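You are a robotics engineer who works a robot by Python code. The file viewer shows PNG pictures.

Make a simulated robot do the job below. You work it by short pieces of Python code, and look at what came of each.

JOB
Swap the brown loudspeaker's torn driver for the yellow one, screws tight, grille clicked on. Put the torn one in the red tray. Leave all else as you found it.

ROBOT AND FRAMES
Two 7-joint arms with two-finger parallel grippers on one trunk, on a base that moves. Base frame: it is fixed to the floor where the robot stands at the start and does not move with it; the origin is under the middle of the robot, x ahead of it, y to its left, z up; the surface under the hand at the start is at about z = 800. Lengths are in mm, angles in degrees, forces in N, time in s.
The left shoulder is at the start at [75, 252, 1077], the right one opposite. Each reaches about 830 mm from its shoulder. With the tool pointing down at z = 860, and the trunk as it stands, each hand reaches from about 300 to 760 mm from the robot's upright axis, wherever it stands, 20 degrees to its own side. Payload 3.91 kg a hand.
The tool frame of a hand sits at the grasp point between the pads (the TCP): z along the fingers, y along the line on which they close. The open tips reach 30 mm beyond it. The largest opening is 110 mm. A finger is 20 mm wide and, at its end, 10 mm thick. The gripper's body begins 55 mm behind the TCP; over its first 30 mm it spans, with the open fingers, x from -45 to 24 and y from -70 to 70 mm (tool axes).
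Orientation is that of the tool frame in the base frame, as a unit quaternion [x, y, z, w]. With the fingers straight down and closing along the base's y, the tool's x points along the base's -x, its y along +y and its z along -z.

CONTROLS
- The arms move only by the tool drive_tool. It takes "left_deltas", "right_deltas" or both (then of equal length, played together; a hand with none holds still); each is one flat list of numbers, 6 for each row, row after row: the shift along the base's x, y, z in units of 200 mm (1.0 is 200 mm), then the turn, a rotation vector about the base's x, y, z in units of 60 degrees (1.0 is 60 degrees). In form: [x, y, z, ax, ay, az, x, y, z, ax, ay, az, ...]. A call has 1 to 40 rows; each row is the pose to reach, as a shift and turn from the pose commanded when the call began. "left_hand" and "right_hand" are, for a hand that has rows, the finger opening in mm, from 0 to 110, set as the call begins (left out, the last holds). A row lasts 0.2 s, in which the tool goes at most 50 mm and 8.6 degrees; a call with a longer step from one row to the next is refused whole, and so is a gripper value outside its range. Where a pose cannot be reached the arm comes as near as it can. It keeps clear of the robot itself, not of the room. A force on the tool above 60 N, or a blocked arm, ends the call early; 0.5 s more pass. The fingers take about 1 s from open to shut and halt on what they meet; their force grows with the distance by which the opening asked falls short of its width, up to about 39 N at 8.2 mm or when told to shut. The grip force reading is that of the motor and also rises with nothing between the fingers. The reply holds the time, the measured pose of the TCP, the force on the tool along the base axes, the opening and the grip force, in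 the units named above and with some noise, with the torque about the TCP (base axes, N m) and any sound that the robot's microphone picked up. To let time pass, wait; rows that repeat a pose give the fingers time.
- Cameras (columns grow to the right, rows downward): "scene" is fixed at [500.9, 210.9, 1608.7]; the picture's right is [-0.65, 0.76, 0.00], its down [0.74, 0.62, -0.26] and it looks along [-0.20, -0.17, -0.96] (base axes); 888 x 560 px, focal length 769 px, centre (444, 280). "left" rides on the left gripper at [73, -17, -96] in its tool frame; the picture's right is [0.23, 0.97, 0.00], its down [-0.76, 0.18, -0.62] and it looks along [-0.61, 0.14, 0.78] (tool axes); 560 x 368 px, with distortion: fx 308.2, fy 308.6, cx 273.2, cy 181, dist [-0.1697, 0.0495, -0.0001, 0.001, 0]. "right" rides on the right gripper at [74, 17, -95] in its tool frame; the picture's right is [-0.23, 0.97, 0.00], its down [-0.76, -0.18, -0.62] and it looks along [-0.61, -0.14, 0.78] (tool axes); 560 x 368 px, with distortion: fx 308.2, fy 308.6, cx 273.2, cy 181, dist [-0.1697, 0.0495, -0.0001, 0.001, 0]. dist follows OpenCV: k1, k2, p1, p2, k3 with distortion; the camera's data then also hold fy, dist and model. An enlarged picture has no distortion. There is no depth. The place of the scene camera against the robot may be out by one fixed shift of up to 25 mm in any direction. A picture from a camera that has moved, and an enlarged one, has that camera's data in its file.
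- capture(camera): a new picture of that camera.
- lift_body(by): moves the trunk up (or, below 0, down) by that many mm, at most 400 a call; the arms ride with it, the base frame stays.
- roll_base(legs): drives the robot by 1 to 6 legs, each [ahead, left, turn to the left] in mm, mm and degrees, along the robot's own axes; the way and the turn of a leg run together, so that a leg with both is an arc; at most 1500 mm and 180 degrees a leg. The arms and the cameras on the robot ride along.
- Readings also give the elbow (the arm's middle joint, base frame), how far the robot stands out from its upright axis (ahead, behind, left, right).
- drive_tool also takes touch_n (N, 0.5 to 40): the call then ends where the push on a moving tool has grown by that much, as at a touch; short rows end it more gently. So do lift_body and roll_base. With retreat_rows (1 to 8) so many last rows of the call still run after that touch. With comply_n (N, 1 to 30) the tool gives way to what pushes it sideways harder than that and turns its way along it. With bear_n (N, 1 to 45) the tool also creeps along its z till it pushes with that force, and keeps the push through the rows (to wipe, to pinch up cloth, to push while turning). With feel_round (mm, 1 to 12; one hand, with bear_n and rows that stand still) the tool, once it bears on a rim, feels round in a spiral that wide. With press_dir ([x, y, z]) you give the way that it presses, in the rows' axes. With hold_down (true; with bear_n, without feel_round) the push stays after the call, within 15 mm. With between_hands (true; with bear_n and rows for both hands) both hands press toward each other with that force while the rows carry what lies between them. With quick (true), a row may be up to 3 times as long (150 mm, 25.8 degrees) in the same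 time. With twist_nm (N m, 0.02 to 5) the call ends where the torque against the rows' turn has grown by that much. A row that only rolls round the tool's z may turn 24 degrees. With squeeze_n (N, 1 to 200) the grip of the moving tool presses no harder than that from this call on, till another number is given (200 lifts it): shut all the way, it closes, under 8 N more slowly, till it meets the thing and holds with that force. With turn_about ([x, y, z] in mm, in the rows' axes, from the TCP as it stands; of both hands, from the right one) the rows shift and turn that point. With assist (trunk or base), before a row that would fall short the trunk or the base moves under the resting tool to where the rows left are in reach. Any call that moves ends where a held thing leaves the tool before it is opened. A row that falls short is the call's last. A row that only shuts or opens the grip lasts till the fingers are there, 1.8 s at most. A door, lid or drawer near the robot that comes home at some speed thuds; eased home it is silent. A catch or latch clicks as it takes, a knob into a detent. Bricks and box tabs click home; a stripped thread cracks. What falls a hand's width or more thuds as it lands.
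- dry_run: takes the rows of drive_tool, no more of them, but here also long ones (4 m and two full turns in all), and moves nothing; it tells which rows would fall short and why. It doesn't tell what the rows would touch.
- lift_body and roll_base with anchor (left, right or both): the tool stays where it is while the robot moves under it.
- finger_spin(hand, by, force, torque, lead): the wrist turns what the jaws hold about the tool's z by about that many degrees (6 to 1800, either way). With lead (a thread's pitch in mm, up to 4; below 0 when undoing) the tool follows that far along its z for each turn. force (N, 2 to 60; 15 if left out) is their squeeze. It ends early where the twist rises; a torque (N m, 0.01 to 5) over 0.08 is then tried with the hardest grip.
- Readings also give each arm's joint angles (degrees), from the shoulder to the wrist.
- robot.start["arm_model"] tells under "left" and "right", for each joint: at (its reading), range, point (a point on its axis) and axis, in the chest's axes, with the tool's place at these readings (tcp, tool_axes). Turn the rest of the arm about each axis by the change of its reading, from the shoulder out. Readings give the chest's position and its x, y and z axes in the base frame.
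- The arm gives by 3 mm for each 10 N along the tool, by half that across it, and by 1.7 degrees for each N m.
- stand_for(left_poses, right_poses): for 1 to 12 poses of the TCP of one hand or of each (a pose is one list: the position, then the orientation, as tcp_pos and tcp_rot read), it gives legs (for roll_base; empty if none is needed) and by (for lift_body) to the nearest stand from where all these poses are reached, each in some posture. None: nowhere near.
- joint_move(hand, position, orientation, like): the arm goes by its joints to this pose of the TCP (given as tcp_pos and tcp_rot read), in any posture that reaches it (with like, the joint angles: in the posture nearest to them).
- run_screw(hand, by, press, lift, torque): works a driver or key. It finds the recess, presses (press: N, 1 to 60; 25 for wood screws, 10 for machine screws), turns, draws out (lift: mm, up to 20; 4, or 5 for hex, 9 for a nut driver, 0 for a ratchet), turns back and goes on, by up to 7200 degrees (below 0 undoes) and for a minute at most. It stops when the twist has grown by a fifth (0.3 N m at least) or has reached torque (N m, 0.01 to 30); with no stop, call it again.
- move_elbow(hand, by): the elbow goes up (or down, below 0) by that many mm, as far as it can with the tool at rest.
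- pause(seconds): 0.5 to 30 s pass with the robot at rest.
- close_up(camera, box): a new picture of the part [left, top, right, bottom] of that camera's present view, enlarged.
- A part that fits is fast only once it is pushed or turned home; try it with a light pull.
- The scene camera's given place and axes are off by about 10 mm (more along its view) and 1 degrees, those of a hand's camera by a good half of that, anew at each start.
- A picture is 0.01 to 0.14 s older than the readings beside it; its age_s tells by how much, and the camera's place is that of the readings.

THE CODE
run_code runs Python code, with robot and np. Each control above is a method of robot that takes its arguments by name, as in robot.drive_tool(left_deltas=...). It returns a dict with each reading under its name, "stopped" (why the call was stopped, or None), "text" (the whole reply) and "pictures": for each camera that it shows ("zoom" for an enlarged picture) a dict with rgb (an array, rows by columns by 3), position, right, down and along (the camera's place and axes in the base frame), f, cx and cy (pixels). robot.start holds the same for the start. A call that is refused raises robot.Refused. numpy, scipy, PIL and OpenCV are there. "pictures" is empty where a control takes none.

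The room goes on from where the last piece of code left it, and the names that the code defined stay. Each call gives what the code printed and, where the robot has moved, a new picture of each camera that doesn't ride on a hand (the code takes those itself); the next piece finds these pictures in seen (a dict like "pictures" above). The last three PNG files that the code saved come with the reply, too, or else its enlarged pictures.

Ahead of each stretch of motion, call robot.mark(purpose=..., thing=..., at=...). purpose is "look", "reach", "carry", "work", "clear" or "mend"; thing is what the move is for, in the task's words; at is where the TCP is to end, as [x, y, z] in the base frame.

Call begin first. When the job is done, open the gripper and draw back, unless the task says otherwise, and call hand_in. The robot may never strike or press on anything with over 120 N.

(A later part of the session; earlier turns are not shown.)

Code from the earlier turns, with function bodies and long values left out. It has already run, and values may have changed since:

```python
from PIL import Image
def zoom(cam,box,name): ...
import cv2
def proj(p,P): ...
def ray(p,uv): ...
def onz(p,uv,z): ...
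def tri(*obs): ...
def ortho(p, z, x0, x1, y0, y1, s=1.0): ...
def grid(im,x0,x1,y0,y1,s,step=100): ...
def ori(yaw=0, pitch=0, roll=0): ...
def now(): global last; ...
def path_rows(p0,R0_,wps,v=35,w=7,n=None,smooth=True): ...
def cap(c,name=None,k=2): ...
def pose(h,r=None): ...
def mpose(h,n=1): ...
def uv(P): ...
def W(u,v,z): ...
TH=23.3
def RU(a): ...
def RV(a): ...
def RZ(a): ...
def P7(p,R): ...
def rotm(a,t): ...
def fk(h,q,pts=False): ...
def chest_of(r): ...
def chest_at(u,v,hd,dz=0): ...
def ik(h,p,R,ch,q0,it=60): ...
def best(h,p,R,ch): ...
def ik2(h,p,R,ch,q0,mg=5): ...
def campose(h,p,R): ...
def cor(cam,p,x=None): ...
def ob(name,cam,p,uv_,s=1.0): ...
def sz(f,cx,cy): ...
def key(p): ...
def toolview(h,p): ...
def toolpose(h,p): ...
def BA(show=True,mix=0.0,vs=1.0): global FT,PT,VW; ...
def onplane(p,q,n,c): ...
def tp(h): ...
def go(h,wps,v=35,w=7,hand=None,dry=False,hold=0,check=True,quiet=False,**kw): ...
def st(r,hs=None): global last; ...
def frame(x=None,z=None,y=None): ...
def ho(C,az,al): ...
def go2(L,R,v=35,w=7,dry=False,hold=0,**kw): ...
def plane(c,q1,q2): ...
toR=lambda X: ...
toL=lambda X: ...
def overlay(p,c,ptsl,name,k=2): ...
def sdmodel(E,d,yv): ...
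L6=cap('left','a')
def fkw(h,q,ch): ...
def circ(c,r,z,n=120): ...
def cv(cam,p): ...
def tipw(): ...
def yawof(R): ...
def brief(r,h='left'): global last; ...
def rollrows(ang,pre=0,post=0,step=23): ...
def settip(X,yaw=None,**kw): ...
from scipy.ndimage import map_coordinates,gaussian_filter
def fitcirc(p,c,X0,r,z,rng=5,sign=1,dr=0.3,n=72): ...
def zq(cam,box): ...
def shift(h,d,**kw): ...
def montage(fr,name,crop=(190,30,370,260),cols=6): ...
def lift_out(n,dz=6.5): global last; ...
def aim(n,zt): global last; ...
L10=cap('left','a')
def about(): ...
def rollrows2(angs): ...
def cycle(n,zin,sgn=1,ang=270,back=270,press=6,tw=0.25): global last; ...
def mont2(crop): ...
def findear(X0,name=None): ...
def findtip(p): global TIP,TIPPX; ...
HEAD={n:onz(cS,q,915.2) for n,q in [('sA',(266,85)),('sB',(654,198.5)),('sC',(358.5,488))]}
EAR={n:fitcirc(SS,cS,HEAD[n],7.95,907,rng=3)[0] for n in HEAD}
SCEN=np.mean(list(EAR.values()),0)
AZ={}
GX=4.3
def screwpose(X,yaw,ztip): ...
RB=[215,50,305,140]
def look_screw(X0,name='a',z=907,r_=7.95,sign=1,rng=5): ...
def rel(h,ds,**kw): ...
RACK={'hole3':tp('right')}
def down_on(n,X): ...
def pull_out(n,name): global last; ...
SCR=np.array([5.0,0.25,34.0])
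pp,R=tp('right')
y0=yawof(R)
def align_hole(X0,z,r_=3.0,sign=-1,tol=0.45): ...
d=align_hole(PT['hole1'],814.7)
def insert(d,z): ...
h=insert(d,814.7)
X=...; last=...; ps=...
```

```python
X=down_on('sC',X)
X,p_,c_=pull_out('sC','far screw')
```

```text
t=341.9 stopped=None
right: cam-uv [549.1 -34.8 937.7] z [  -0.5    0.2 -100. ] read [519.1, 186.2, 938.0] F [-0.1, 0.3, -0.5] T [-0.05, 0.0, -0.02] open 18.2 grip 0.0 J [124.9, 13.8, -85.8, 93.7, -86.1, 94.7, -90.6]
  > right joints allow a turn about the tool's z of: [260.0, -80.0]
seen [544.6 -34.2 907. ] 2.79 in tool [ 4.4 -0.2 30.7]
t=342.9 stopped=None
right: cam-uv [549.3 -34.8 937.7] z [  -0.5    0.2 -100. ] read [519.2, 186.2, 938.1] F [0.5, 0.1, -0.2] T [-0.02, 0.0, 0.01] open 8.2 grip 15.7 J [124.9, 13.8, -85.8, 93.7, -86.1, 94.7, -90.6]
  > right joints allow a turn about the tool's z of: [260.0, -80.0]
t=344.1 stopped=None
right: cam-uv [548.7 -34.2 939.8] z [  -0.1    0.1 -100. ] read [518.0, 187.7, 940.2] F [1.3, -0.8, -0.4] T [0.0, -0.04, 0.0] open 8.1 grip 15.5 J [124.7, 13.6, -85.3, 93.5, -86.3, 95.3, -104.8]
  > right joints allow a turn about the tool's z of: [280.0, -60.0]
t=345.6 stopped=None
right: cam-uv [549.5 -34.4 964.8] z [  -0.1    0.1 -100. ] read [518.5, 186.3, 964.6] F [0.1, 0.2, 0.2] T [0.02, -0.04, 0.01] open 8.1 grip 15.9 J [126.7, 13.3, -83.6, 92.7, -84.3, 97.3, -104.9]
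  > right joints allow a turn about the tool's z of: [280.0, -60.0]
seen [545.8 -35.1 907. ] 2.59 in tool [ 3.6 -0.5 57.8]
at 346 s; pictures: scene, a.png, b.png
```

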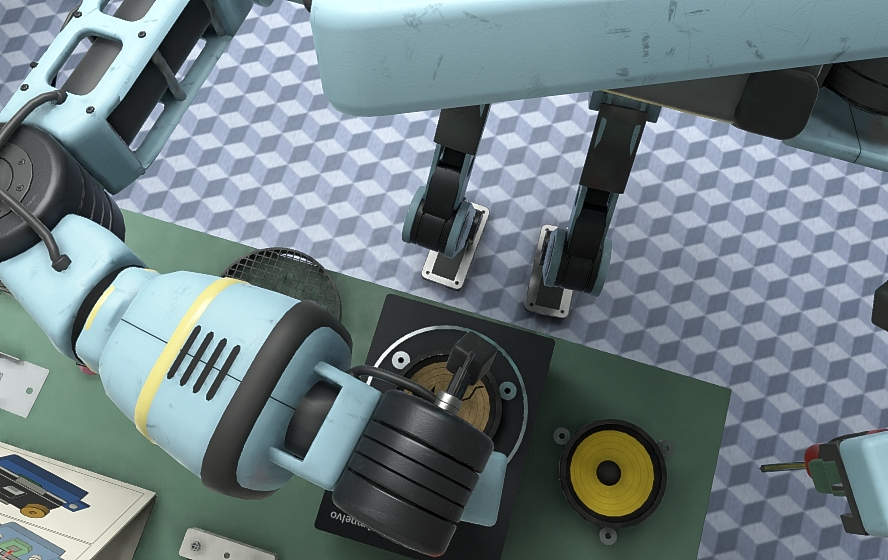

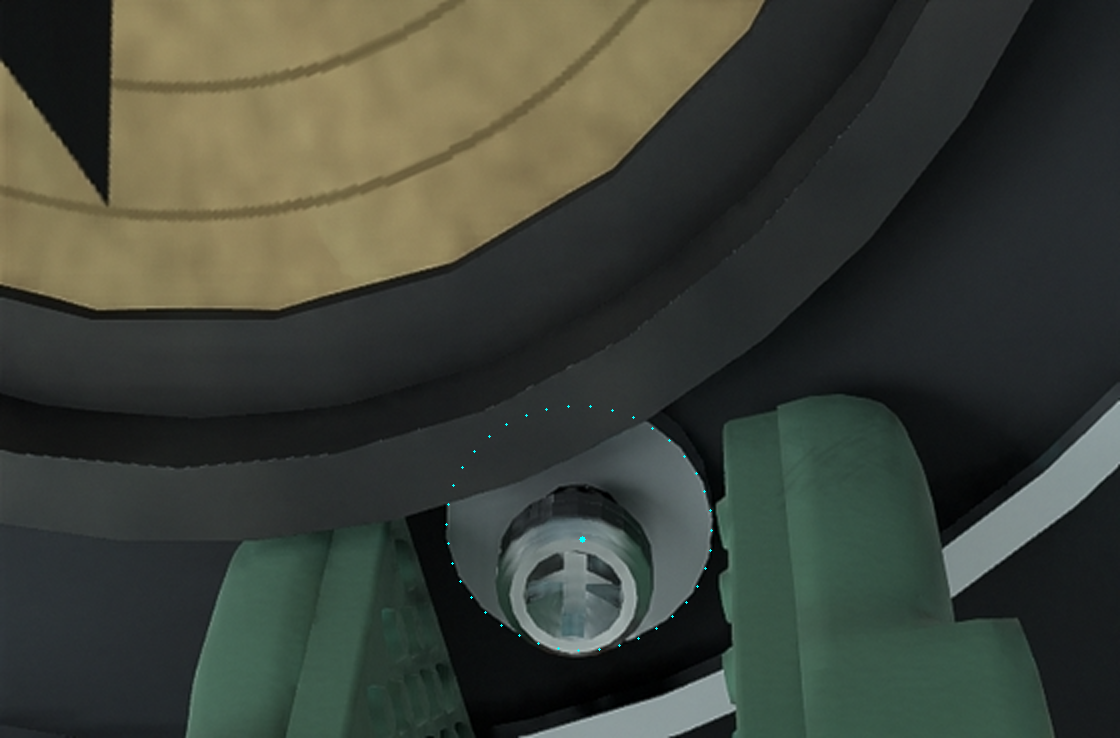

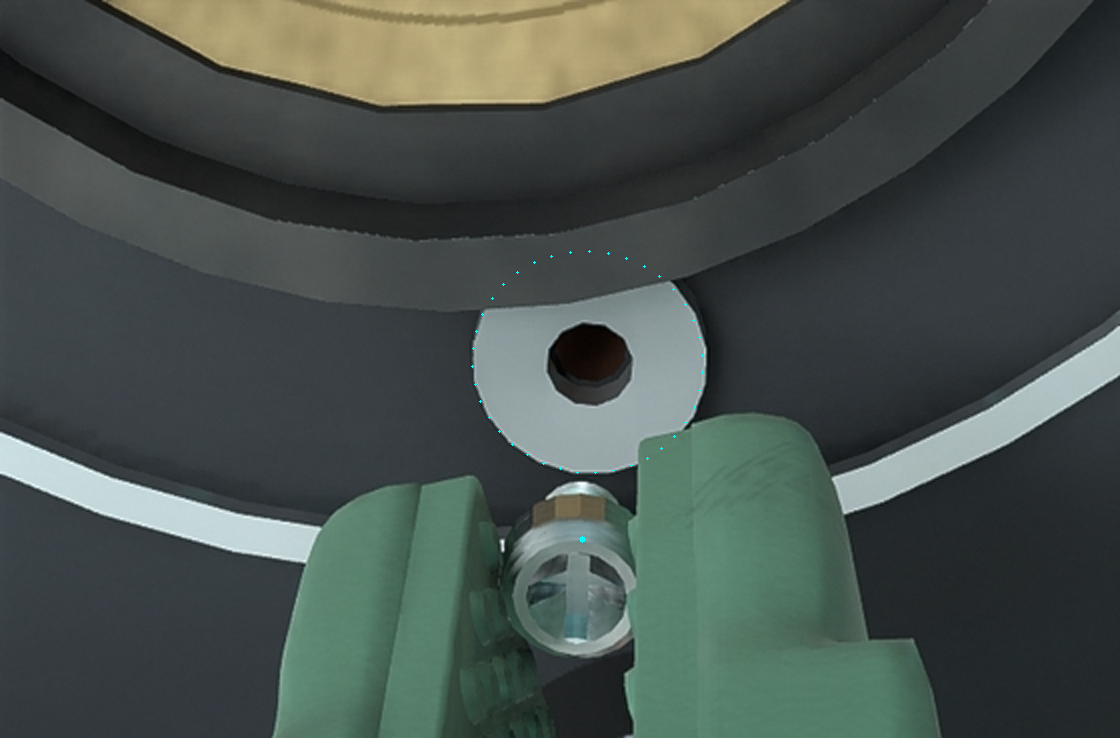

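```python
SCR=np.array([4.0,0.25,34.0])
pp,R=tp('right');y0=TH-80
ps=screwpose(PT['hole2'],y0,828)
robot.mark(purpose='carry',thing='far screw',at=(ps[0]-[0,0,12]).tolist())
r=go('right',[(W(630,-140,966),ori(y0+35)),(W(668,-190,920),ori(y0+10)),(ps[0]+[0,0,20],ps[1]),ps],w=8)
d=align_hole(PT['hole2'],814.7)
if np.linalg.norm(d[:2])<0.8:
    h=insert(d,814.7)
    X,p_,c_=look_screw(PT['hole2'],'c',z=814.7,r_=3.0,sign=-1,rng=3)
```

```text
t=348.6 stopped=None
right: cam-uv [ 677.7 -202.1  857. ] z [  -0.4   -0.6 -100. ] read [702.4, 84.0, 858.2] F [0.4, -0.3, -0.4] T [0.0, -0.02, 0.01] open 8.1 grip 16.2 J [118.6, 27.1, -90.3, 74.5, -91.9, 88.2, -52.7]
  > right joints allow a turn about the tool's z of: [220.0, -120.0]
seen [ 675.1 -197.1  814.7] 2.53 in tool [ 5.5 -1.4 42.3]
   off [-1.9  1.2 -8.3]
t=349.1 stopped=None
right: cam-uv [ 675.6 -198.9  851. ] z [  -0.3   -0.3 -100. ] read [698.8, 85.3, 851.3] F [0.2, 0.3, 0.3] T [0.02, -0.05, -0.01] open 8.1 grip 16.5 J [118.1, 27.1, -90.5, 75.1, -92.3, 87.6, -52.1]
  > right joints allow a turn about the tool's z of: [220.0, -120.0]
seen [ 673.9 -201.   814.7] 1.08 in tool [-1.7 -1.9 36.3]
   off [-1.2 -6.  -2.3]
t=349.6 stopped=None
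right: cam-uv [ 673.6 -204.4  851. ] z [  -0.3   -0.3 -100. ] read [701.1, 79.4, 852.7] F [-0.1, 0.0, -0.3] T [0.0, -0.01, 0.07] open 8.1 grip 15.8 J [118.0, 27.8, -90.5, 75.6, -92.3, 87.6, -52.4]
  > right joints allow a turn about the tool's z of: [220.0, -120.0]
seen [ 674.5 -198.   814.7] 1.5 in tool [ 6.2  2.1 36.3]
   off [ 1.5  2.5 -2.3]
t=350.1 stopped=None
right: cam-uv [ 675.9 -202.9  850. ] z [  -0.4   -0.4 -100. ] read [700.0, 81.3, 851.6] F [0.0, 0.4, 0.3] T [0.02, -0.01, 0.02] open 8.1 grip 15.7 J [117.9, 27.5, -90.5, 75.3, -92.4, 87.5, -52.4]
  > right joints allow a turn about the tool's z of: [220.0, -120.0]
seen [ 676.4 -197.3  814.7] 1.26 in tool [ 5.4  1.6 35.3]
   off [ 1.1  1.7 -1.3]
at 350 s; pictures: scene, a.png, b.png
```

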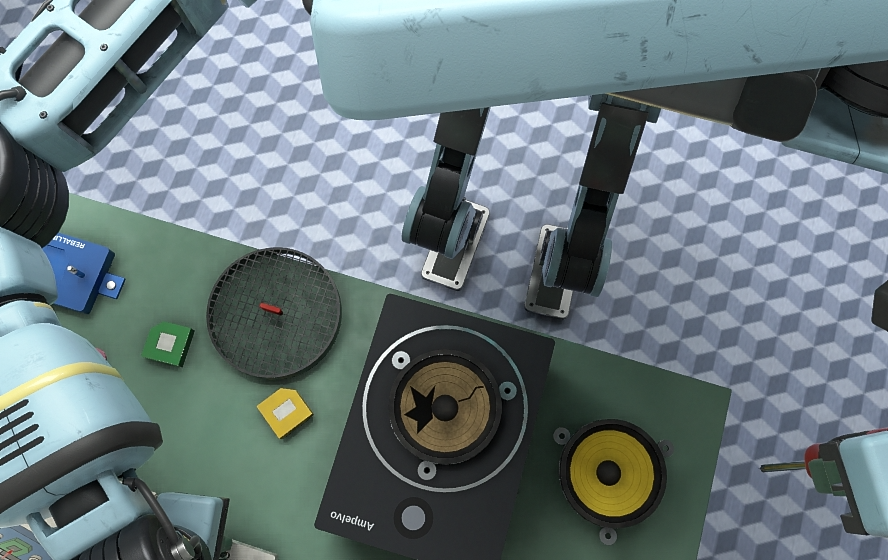

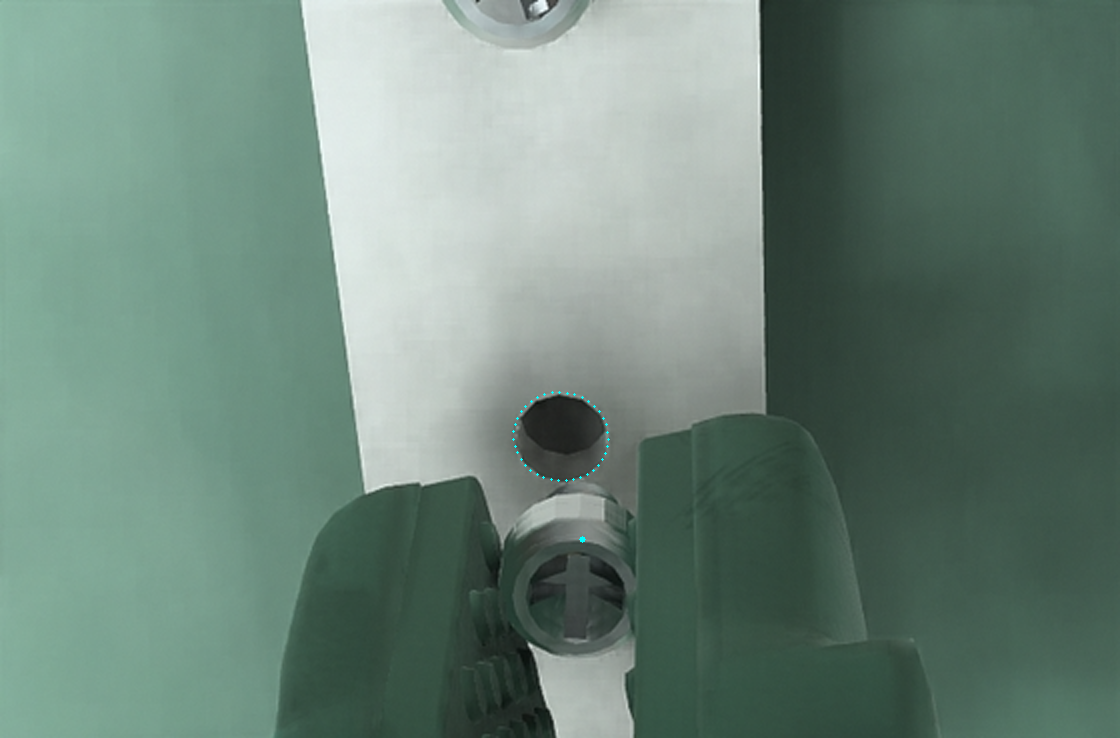

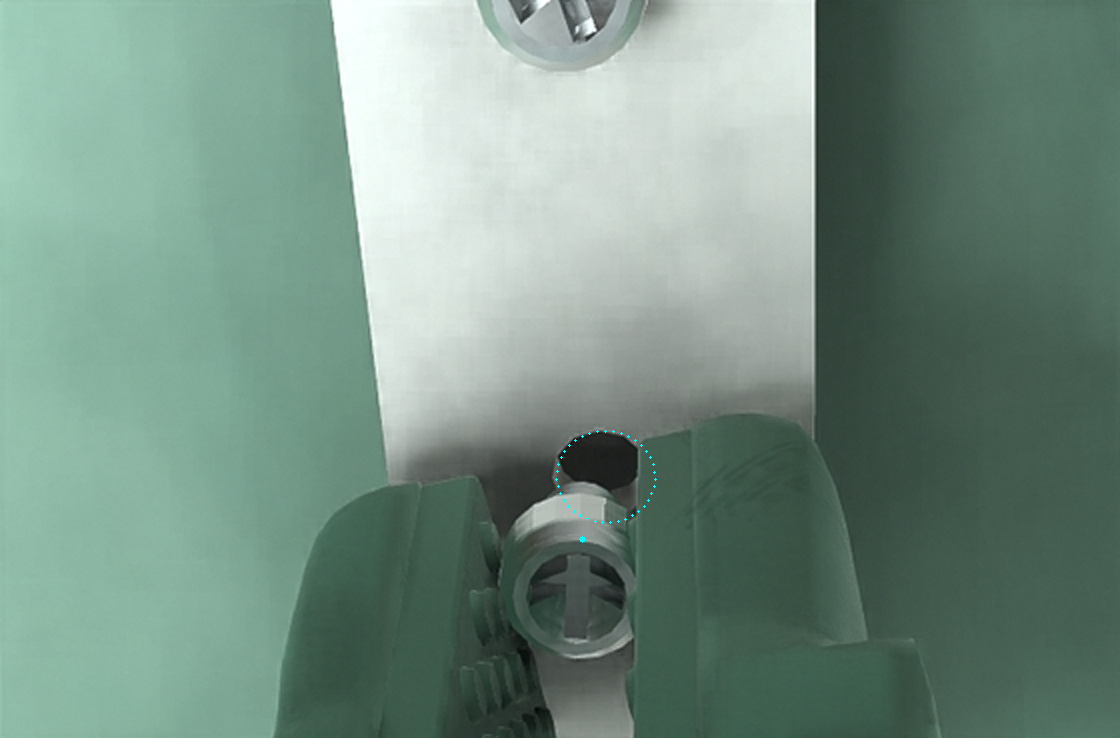

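```python
MASK=None
def fitcirc(p,c,X0,r,z,rng=5,sign=1,dr=0.3,n=72,mask=None):
    g=gaussian_filter(np.sqrt(p['rgb'].astype(float).mean(2)),0.8)
    def score(cs):
        t=np.linspace(0,2*np.pi,n,endpoint=False);e=np.stack([np.cos(t),np.sin(t),0*t],1)
        C=np.c_[cs,np.full(len(cs),z)][:,None,:]
        vals=[];w=1
        for rr in (r-dr,r+dr):
            q=proj(c,C+rr*e[None])[0];vals.append(map_coordinates(g,[q[...,1],q[...,0]],order=1,mode='nearest'))
            if mask is not None: w=w*map_coordinates(mask,[q[...,1],q[...,0]],order=0,mode='nearest')
        d=sign*(vals[0]-vals[1]);return (np.clip(d,-1,4)*w).mean(1)
    b=np.array(X0[:2],float)
    for R_,s in [(rng,0.25),(0.3,0.04)]:
        a=np.arange(-R_,R_+1e-6,s);cs=b+np.stack(np.meshgrid(a,a),-1).reshape(-1,2);sc=score(cs);b=cs[sc.argmax()]
    return np.r_[b,z],sc.max()
HM=np.ones((369,560),'f4')
cv2.circle(HM,(290,287),45,0,-1);cv2.circle(HM,(290,255),21,0,-1)
cv2.fillPoly(HM,[np.array([[130,369],[150,250],[185,238],[244,234],[275,369]]),np.array([[316,369],[316,216],[380,202],[415,215],[480,369]])],0)
def look_screw(X0,name='a',z=907,r_=7.95,sign=1,rng=5):
    p=zq('right',RB);c=cor('right',p);X,s=fitcirc(p,c,X0,r_,z,sign=sign,rng=rng,mask=HM if last['right_opening']<10 else None)
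    pp,R=toolpose('right',p)
    if name: overlay(p,c,[circ(X,r_,z,40),pp+R.apply([[GX,0,30]])],name)
    print('seen',uv(X),round(s,2),'in tool',R.inv().apply(X-pp).round(1))
    return X,p,c
r=rel('right',[W(0.9,1.4,0)])
X,p_,c_=look_screw(PT['hole2'],'a',z=814.7,r_=3.0,sign=-1,rng=3)
pp,R=tp('right');d=X-(pp+R.apply(SCR));print(uv(d))
if np.linalg.norm(d[:2])<0.9:
    h=insert(d,814.7)
    X,p_,c_=look_screw(PT['hole2'],'c',z=814.7,r_=3.0,sign=-1,rng=3)
```

```text
t=350.5 stopped=None
right: cam-uv [ 676.  -201.8  849.9] z [  -0.4   -0.4 -100. ] read [700.5, 85.1, 851.1] F [-0.3, 0.2, 0.3] T [-0.01, 0.02, 0.01] open 8.1 grip 16.1 J [117.9, 27.3, -90.5, 75.0, -92.4, 87.5, -52.5]
  > right joints allow a turn about the tool's z of: [220.0, -120.0]
seen [ 675.6 -197.4  814.7] 1.21 in tool [ 4.6  0.6 35.2]
[ 0.2  0.6 -1.2]
t=352.5 stopped=stopped in row 7 (right hand): the force on the tool changed by as much as was asked; the commanded pose now lies on the row's line, as far along as the tool got
right: cam-uv [ 675.7 -200.9  846.2] z [  -0.3   -0.3 -100. ] read [700.5, 83.7, 845.7] F [-0.4, -0.5, 0.7] T [0.04, -0.01, 0.02] open 8.1 grip 15.6 J [117.9, 27.0, -91.7, 74.6, -92.0, 86.4, -52.5]
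  > right joints allow a turn about the tool's z of: [220.0, -120.0]
fingertips above surface 1.5
seen [ 674.9 -195.6  814.7] 0.2 in tool [ 5.5  0.2 31.5]
at 352 s; pictures: scene, a.png, c.png
```

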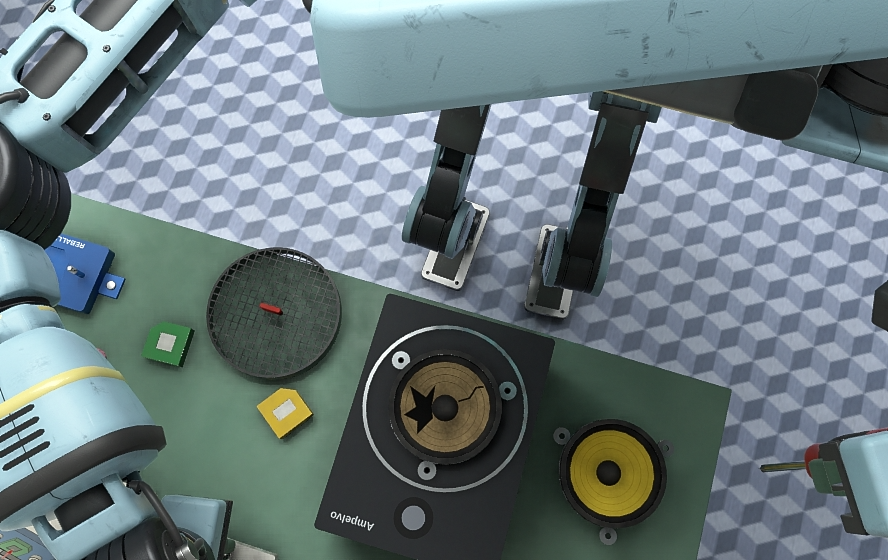

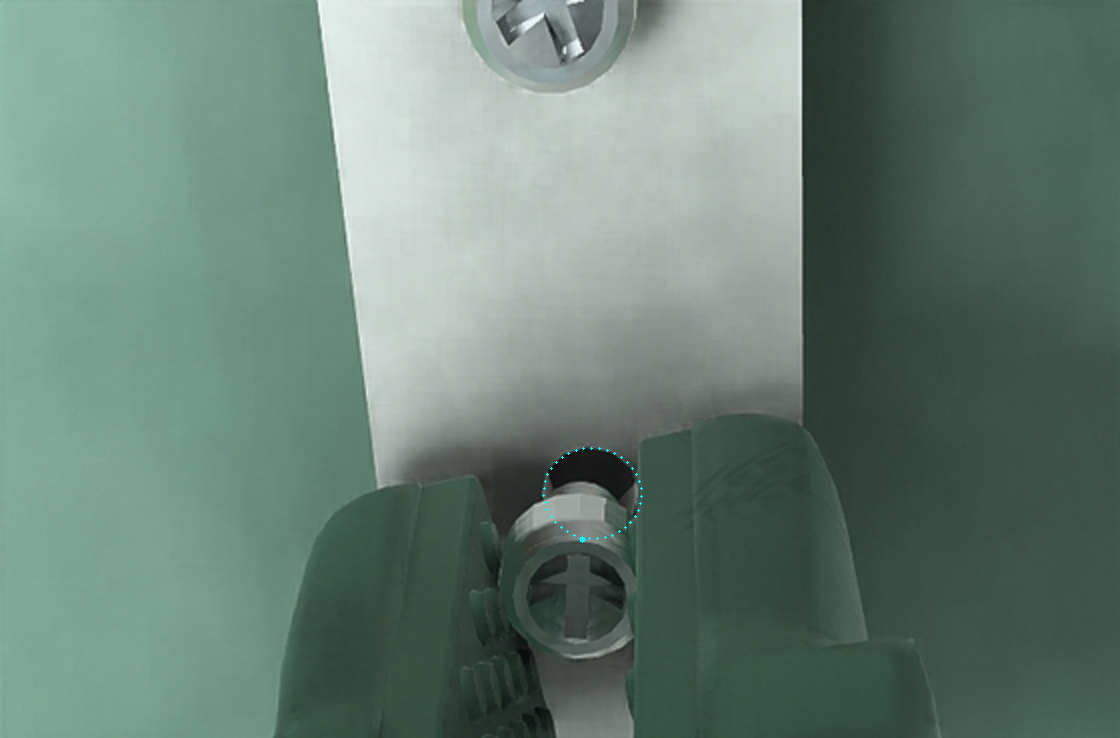

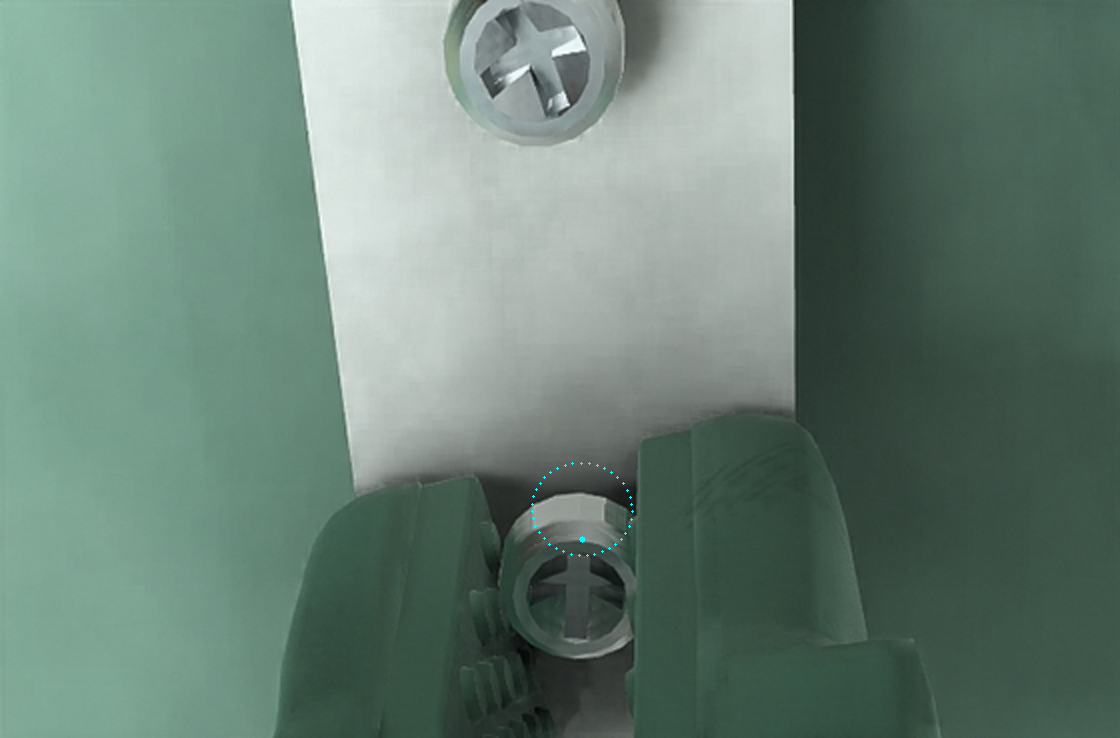

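```python
for a,b in [((730,195),(362,149)),((795,453),(219,366))]:
    X,e=tri((cor('left',L6),np.array(a)/2),(cor('left',L10),np.array(b)/2));print(uv(X),e)
for q in [(730,195),(914,318),(795,453)]: print(uv(onz(cor('left',L6),np.array(q)/2,825)))
for q in [(362,149),(138,184),(219,366)]: print(uv(onz(cor('left',L10),np.array(q)/2,825)))
RACK['hole2']=tp('right')
robot.mark(purpose='clear',thing='far screw',at=(RACK['hole2'][0]+[0,0,25]).tolist())
r=robot.drive_tool(right_deltas=[0]*6,right_hand=18);last=r
r=rel('right',[[0,0,8],[0,0,28]])
RK=zoom('right',[200,0,330,170],'z1')
YD=AZ['sC'];RD=ori(YD)
robot.mark(purpose='reach',thing='torn driver',at=[SCEN[0],SCEN[1],935.5])
r=go('right',[(W(660,-185,950),ori(TH-65)),(W(600,-125,980),ori(TH-40)),(np.r_[SCEN[:2],972],RD),(np.r_[SCEN[:2],955],RD)],w=8,hand=110,squeeze_n=200)
def look_ears(Xs,z,name='a',r_=7.95,sign=1,rng=5,side=34):
    out=[];ims=[];full=cap('right')
    for X0 in Xs:
        q=proj(cor('right',full),np.r_[X0[:2],z])[0];q=np.clip(q,side,[560-side,368-side])
        p=zq('right',[int(q[0]-side),int(q[1]-side),int(q[0]+side),int(q[1]+side)]);c=cor('right',p)
        X,s=fitcirc(p,c,X0,r_,z,sign=sign,rng=rng);out.append(X);print('  ',uv(X),round(s,2))
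        overlay(p,c,[circ(X,r_,z,24)],'t',1);ims.append(np.array(Image.open('t.png'))[:,90:470])
    import os;os.remove('t.png')
    Image.fromarray(np.hstack(ims)).save(name+'.png');return out
def centre2(A,B):
    # A, B: two ears, going clockwise seen from above
    m=(A+B)/2;t=(B-A)/np.linalg.norm(B-A);n=np.array([t[1],-t[0],0]);return m+n*28.5,np.degrees(np.arctan2(n[1],n[0])),np.linalg.norm(B-A)
A_,B_=look_ears([EAR['sA'],EAR['sB']],907)
C0,az0,dist=centre2(A_,B_);pp,R=tp('right');print(uv(C0),az0-TH,dist,R.inv().apply(C0-pp),yawof(R)-TH)
R27=cap('right','r1')
```

```text
[672.2  18.9 803.3] [0.33, 0.33]
[828.6 180.3 815.3] [2.07, 2.07]
[663.   21.5 825. ]
[665.1 172.7 825. ]
[818.5 177.6 825. ]
[665.3  11.7 825. ]
[823.2  18.7 825. ]
[823.7 173.7 825. ]
t=353.8 stopped=None
right: cam-uv [ 675.1 -200.6  873.7] z [  -0.4   -0.2 -100. ] read [699.7, 84.0, 874.9] F [-0.2, 0.4, 1.2] T [0.03, 0.0, -0.02] open 18.1 grip 0.1 J [120.2, 27.3, -90.5, 75.3, -90.6, 89.1, -52.2]
  > right joints allow a turn about the tool's z of: [220.0, -120.0]
z1 (369, 560, 3) {'position': array([673.1, 153.7, 968.8]), 'right': array([ 0.9374,  0.3482, -0.0049]), 'down': array([ 0.2747, -0.7306,  0.6252]), 'along': array([ 0.2141, -0.5874, -0.7805]), 'f': 621.6, 'cx': 298.3, 'cy': 391.1, 'age_s': 0.105}
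t=356.7 stopped=None
right: cam-uv [488.6 -35.6 954.5] z [  -0.4   -0.  -100. ] read [464.1, 162.0, 955.2] F [-0.3, 0.3, 0.1] T [0.01, 0.03, 0.0] open 109.9 grip 0.1 J [125.7, 15.2, -83.4, 105.8, -83.5, 96.3, -89.2]
  > right joints allow a turn about the tool's z of: [280.0, -80.0]
   [459.1 -86.  907. ] 3.2
   [458.2  12.9 907. ] 3.2
[487.2 -36.3 907. ] 0.539805430285309 98.88986079700325 [ 1.19491768 -0.63572389 47.51693103] 0.41977174515322346
at 357 s; pictures: scene, z1.png, a.png, r1.png
```

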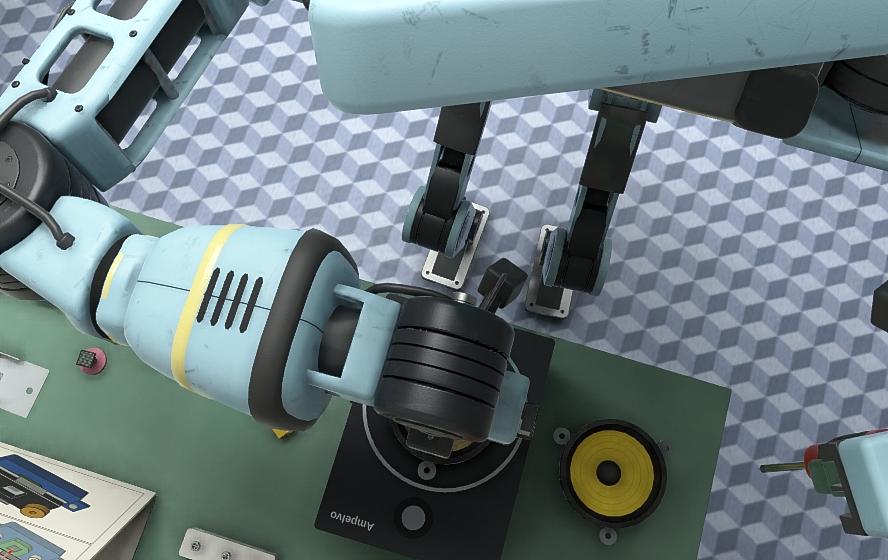

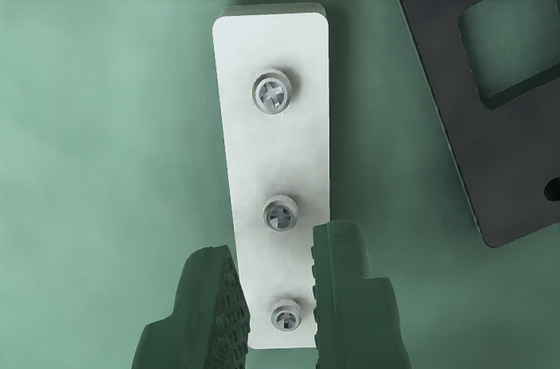

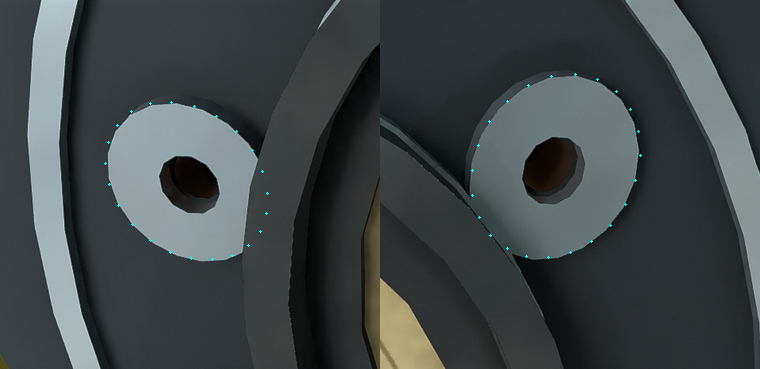

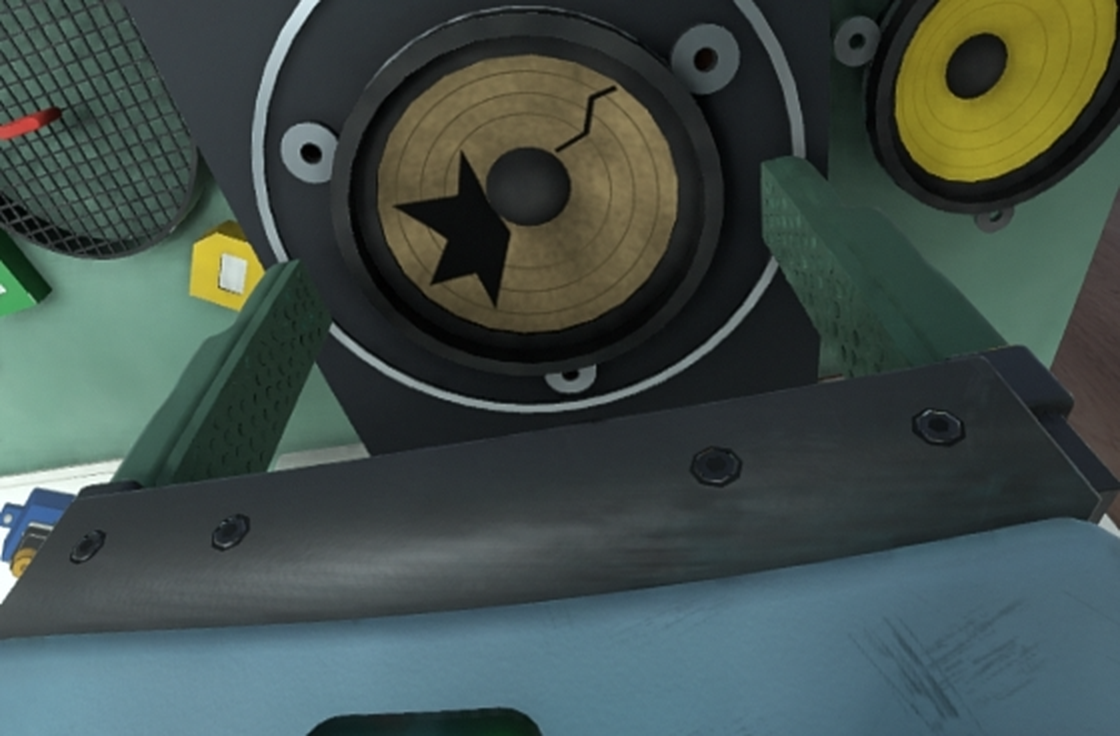

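```python
d=C0-pp;d[2]=0
r=rel('right',[d+[0,0,-z] for z in (4,9,14,17,19.2)],touch_n=3)
r=robot.drive_tool(right_deltas=[0]*6,right_hand=0);st(r,'right')
OLD_SEAT=tp('right')
A_,B_=look_ears([EAR['sA'],EAR['sB']],907)
if 94<r['right_opening']<103:
    robot.mark(purpose='carry',thing='torn driver',at=W(745,96,874).tolist())
    r=rel('right',[[0,0,z] for z in (2,5,10,15,20,25,30,35,40,45,50,55,60)],touch_n=11)
R28=cap('right','r1')
```

```text
t=358.0 stopped=None
right: cam-uv [488.1 -35.5 934.5] z [  -0.3    0.2 -100. ] read [463.7, 160.6, 936.0] F [-0.1, 0.6, -0.1] T [0.04, 0.0, 0.0] open 109.9 grip 0.0 J [123.9, 15.6, -84.8, 106.8, -85.6, 94.9, -88.8]
  > right joints allow a turn about the tool's z of: [260.0, -80.0]
t=359.0 stopped=None
right: cam-uv [488.  -35.  934.4] z [  -0.3    0.2 -100. ] read [463.5, 161.0, 935.8] F [0.3, 1.6, 0.0] T [-0.21, 0.01, -0.04] open 99.5 grip 38.9 J [123.9, 15.6, -84.8, 106.8, -85.6, 94.9, -88.8]
  > right joints allow a turn about the tool's z of: [260.0, -80.0]
   [459.9 -84.2 907. ] 3.15
   [458.9  13.8 907. ] 3.1
t=362.1 stopped=None
right: cam-uv [489.4 -36.2 996.8] z [  -0.3    0.1 -100. ] read [463.4, 161.4, 996.1] F [0.4, 0.3, -3.8] T [0.01, -0.01, 0.01] open 99.5 grip 38.5 J [130.0, 14.9, -80.5, 104.2, -78.7, 99.2, -89.5]
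  > right joints allow a turn about the tool's z of: [280.0, -80.0]
at 362 s; pictures: scene, a.png, r1.png
```

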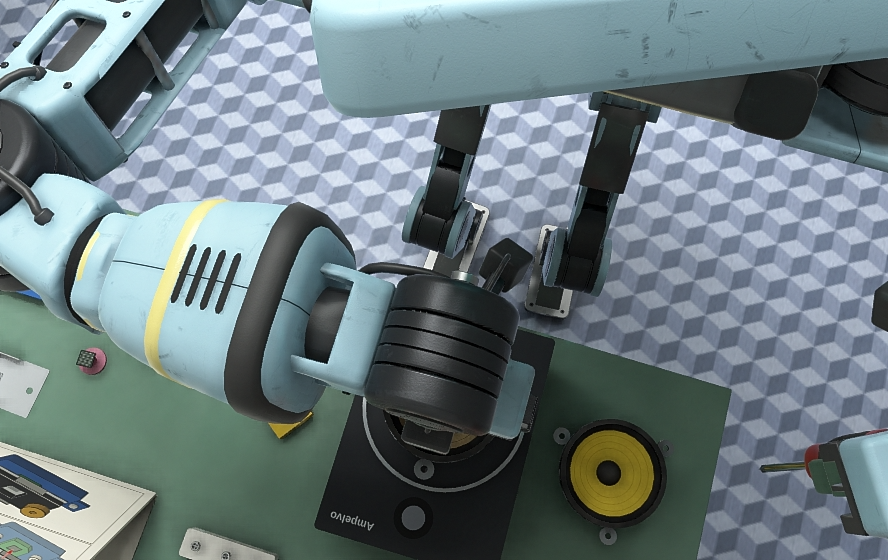

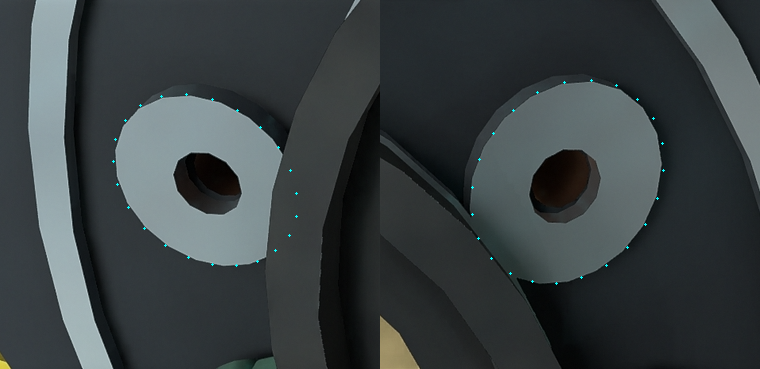

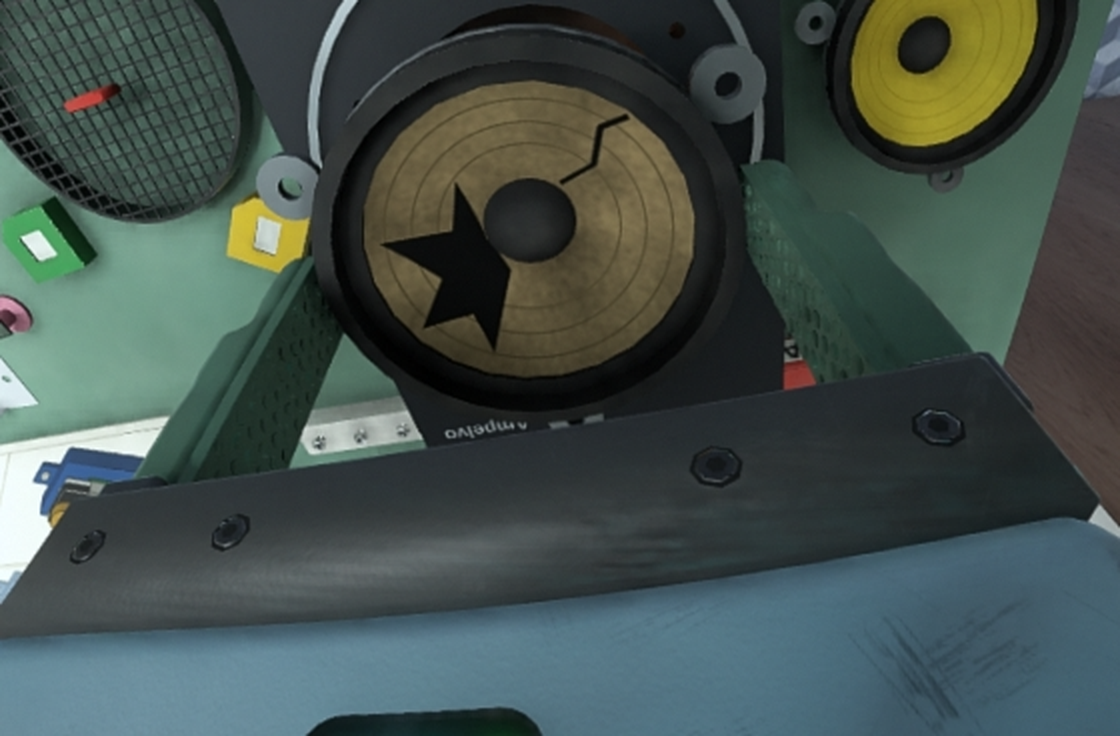

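```python
r=robot.roll_base(legs=[[54,120,0]]);st(r);print(uv(np.r_[r['robot x, y, heading'][:2],0]),r['robot x, y, heading'])
r=go('right',[(W(690,96,985),RD),(W(735,96,950),RD),(W(744,96,910),RD)],v=30)
R29=cap('right','r1')
SE=zoom('scene',[370,335,530,490],'z1')
```

```text
t=364.2 stopped=None
left: cam-uv [ 522.8  351.3 1113. ] z [  -0.1   -0.4 -100. ] read [343.0, 528.4, 1114.7] F [-0.8, -0.3, -0.9] T [0.0, -0.04, 0.01] open 29.1 grip 39.0 J [152.7, 54.7, -86.2, 113.6, 119.9, -108.5, 92.5]
right: cam-uv [542.2  83.2 995.6] z [  -0.5    0.1 -100. ] read [466.4, 291.6, 996.5] F [0.1, 0.6, -3.9] T [0.01, -0.03, 0.01] open 99.5 grip 39.0 J [129.9, 14.9, -80.5, 104.2, -78.7, 99.1, -89.5]
[120.4  90.1   0. ] [74.9, 130.4, 23.3]
t=366.5 stopped=None
right: cam-uv [743.5  96.5 909.2] z [   0.2    0.4 -100. ] read [644.7, 384.0, 910.5] F [0.1, -0.1, -4.8] T [-0.05, 0.02, -0.01] open 99.5 grip 39.3 J [122.5, -1.9, -87.2, 48.6, -90.9, 92.7, -130.5]
  > right joints allow a turn about the tool's z of: [300.0, -40.0]
z1 (560, 888, 3) {'position': array([ 500.9,  210.9, 1608.7]), 'right': array([-0.6464,  0.763 ,  0.    ]), 'down': array([ 0.7359,  0.6234, -0.2642]), 'along': array([-0.2016, -0.1708, -0.9645]), 'f': 2779.4, 'cx': 422.3, 'cy': -198.7, 'age_s': 0.105}
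at 367 s; pictures: scene, r1.png, z1.png
```

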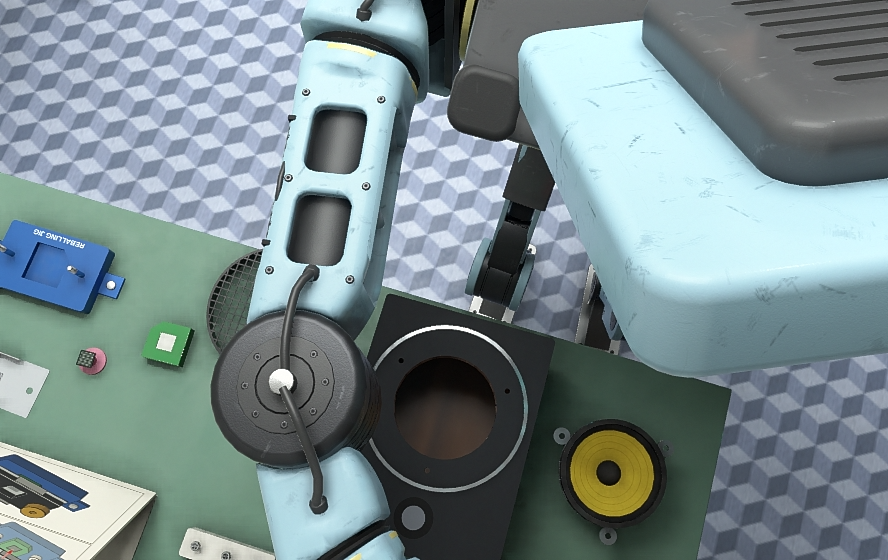

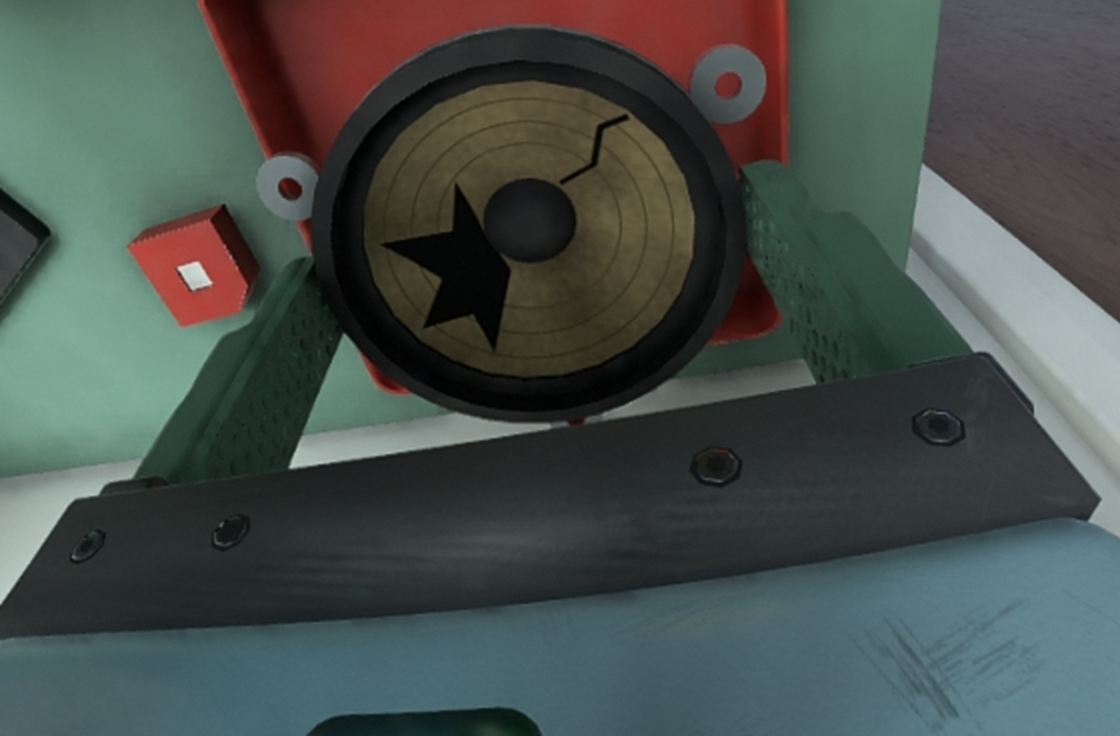

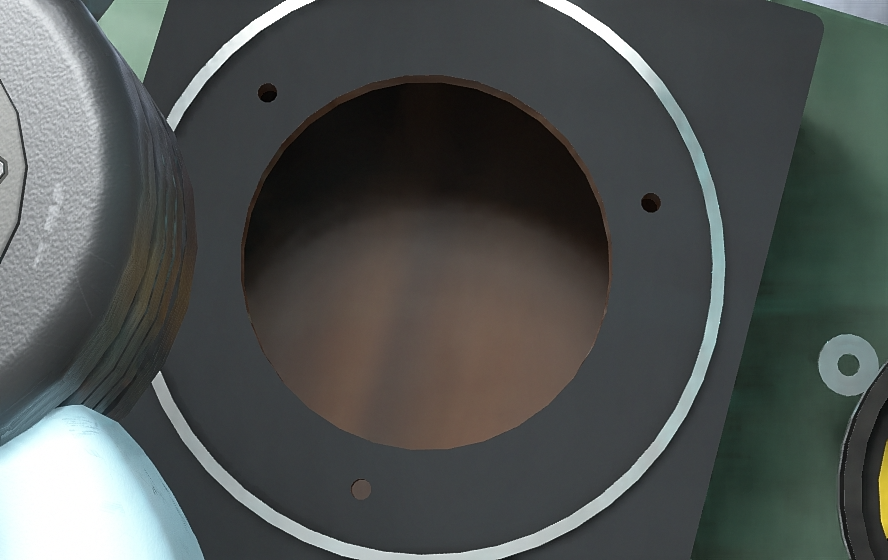

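```python
r=rel('right',[[0,0,-z] for z in (5,10,15,20,25,29,32,34,36,38,40,42,44)],touch_n=4.5)
print(tp('right')[0][2])
if r['stopped'] and tp('right')[0][2]<878:
    robot.mark(purpose='clear',thing='torn driver',at=(tp('right')[0]+[0,0,40]).tolist())
    r=robot.drive_tool(right_deltas=[0]*6,right_hand=110);last=r
    r=rel('right',[[0,0,10],[0,0,25],[0,0,45]])
R30=cap('right','r1')
cS=cor('scene',SE)
HOLE={n:onz(cS,q,904) for n,q in [('sA',(267.8,92.8)),('sB',(651,202.8)),('sC',(361.3,489.2))]}
for n in HOLE: print(n,uv(HOLE[n]))
HCEN=np.mean(list(HOLE.values()),0);print(uv(HCEN),centre2(HOLE['sA'],HOLE['sB'])[1]-TH,np.linalg.norm(onz(cS,(241,262),904)-onz(cS,(610,262),904)))
```

```text
t=369.1 stopped=stopped in row 11 (right hand): the force on the tool changed by as much as was asked; the commanded pose now lies on the row's line, as far along as the tool got
right: cam-uv [743.4  96.5 876.1] z [   0.     0.1 -100. ] read [645.7, 384.0, 876.9] F [0.1, 1.2, -2.8] T [-0.03, 0.01, -0.02] open 99.5 grip 39.2 J [119.6, -2.1, -88.5, 48.0, -92.3, 90.0, -130.8]
  > right joints allow a turn about the tool's z of: [300.0, -40.0]
876.1110541763352
t=370.7 stopped=None
right: cam-uv [743.9  96.4 921.9] z [   0.1    0.3 -100. ] read [645.3, 383.6, 921.7] F [-0.1, 0.1, 0.0] T [0.01, 0.03, 0.01] open 110.0 grip 0.1 J [123.5, -2.3, -86.7, 47.5, -90.5, 93.7, -131.1]
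  > right joints allow a turn about the tool's z of: [300.0, -40.0]
sA [460.7 -84.8 904. ]
sB [459.6  13.9 904. ]
sC [545.7 -34.4 904. ]
[488.7 -35.1 904. ] 0.6509246218474445 90.53552739091216
at 371 s; pictures: scene, r1.png
```

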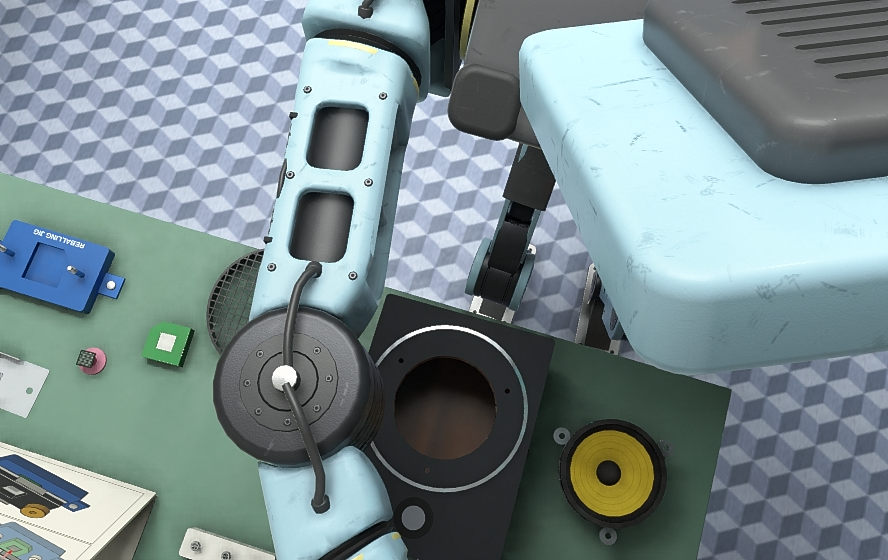

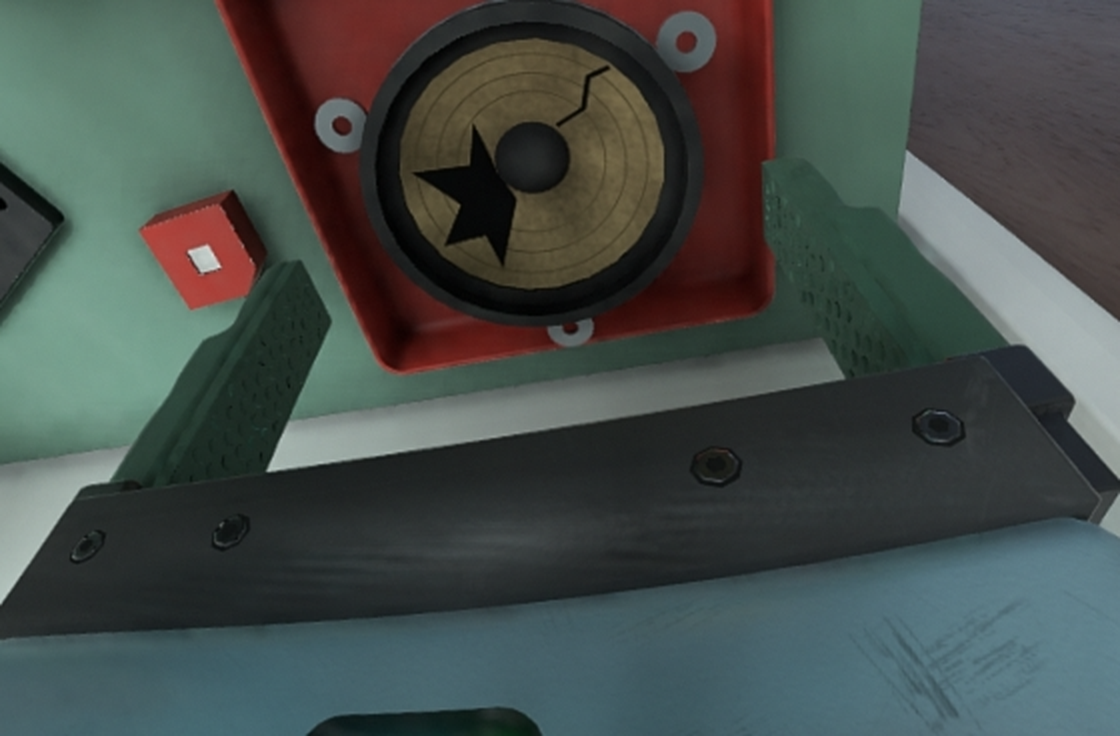

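```python
NC=(PT['e1']+PT['e2']+PT['e3'])/3;d=PT['e3']-NC;YN=np.degrees(np.arctan2(d[1],d[0]));RN=ori(YN);print(uv(NC),YN-TH)
robot.mark(purpose='reach',thing='yellow driver',at=[NC[0],NC[1],870.5])
r=go('right',[(W(690,125,945),ori(YN-5)),(W(530,132,942),RN),(np.r_[NC[:2],915],RN),(np.r_[NC[:2],891],RN)])
A_,B_=look_ears([PT['e1'],PT['e2']],843)
C0,az0,dist=centre2(A_,B_);pp,R=tp('right');print(uv(C0),az0-TH,dist,R.inv().apply(C0-pp),yawof(R)-TH)
R31=cap('right','r1')
```

```text
[497.1 131.8 842.8] 10.045763446343866
t=373.0 stopped=None
right: cam-uv [495.2 131.3 891.8] z [  -0.2    0.2 -100. ] read [403.5, 317.9, 891.9] F [0.4, -0.8, -0.2] T [0.0, 0.01, -0.02] open 110.0 grip 0.1 J [119.4, 7.4, -87.6, 108.7, -91.1, 92.6, -88.3]
  > right joints allow a turn about the tool's z of: [260.0, -80.0]
   [476.9  77.2 843. ] 2.64
   [459.7 175.7 843. ] 0.63
[496.4 131.3 843. ] 9.865759682832167 100.02545767809535 [-1.23656821 -0.25429079 48.83555925] 9.56001867718751
at 373 s; pictures: scene, a.png, r1.png
```

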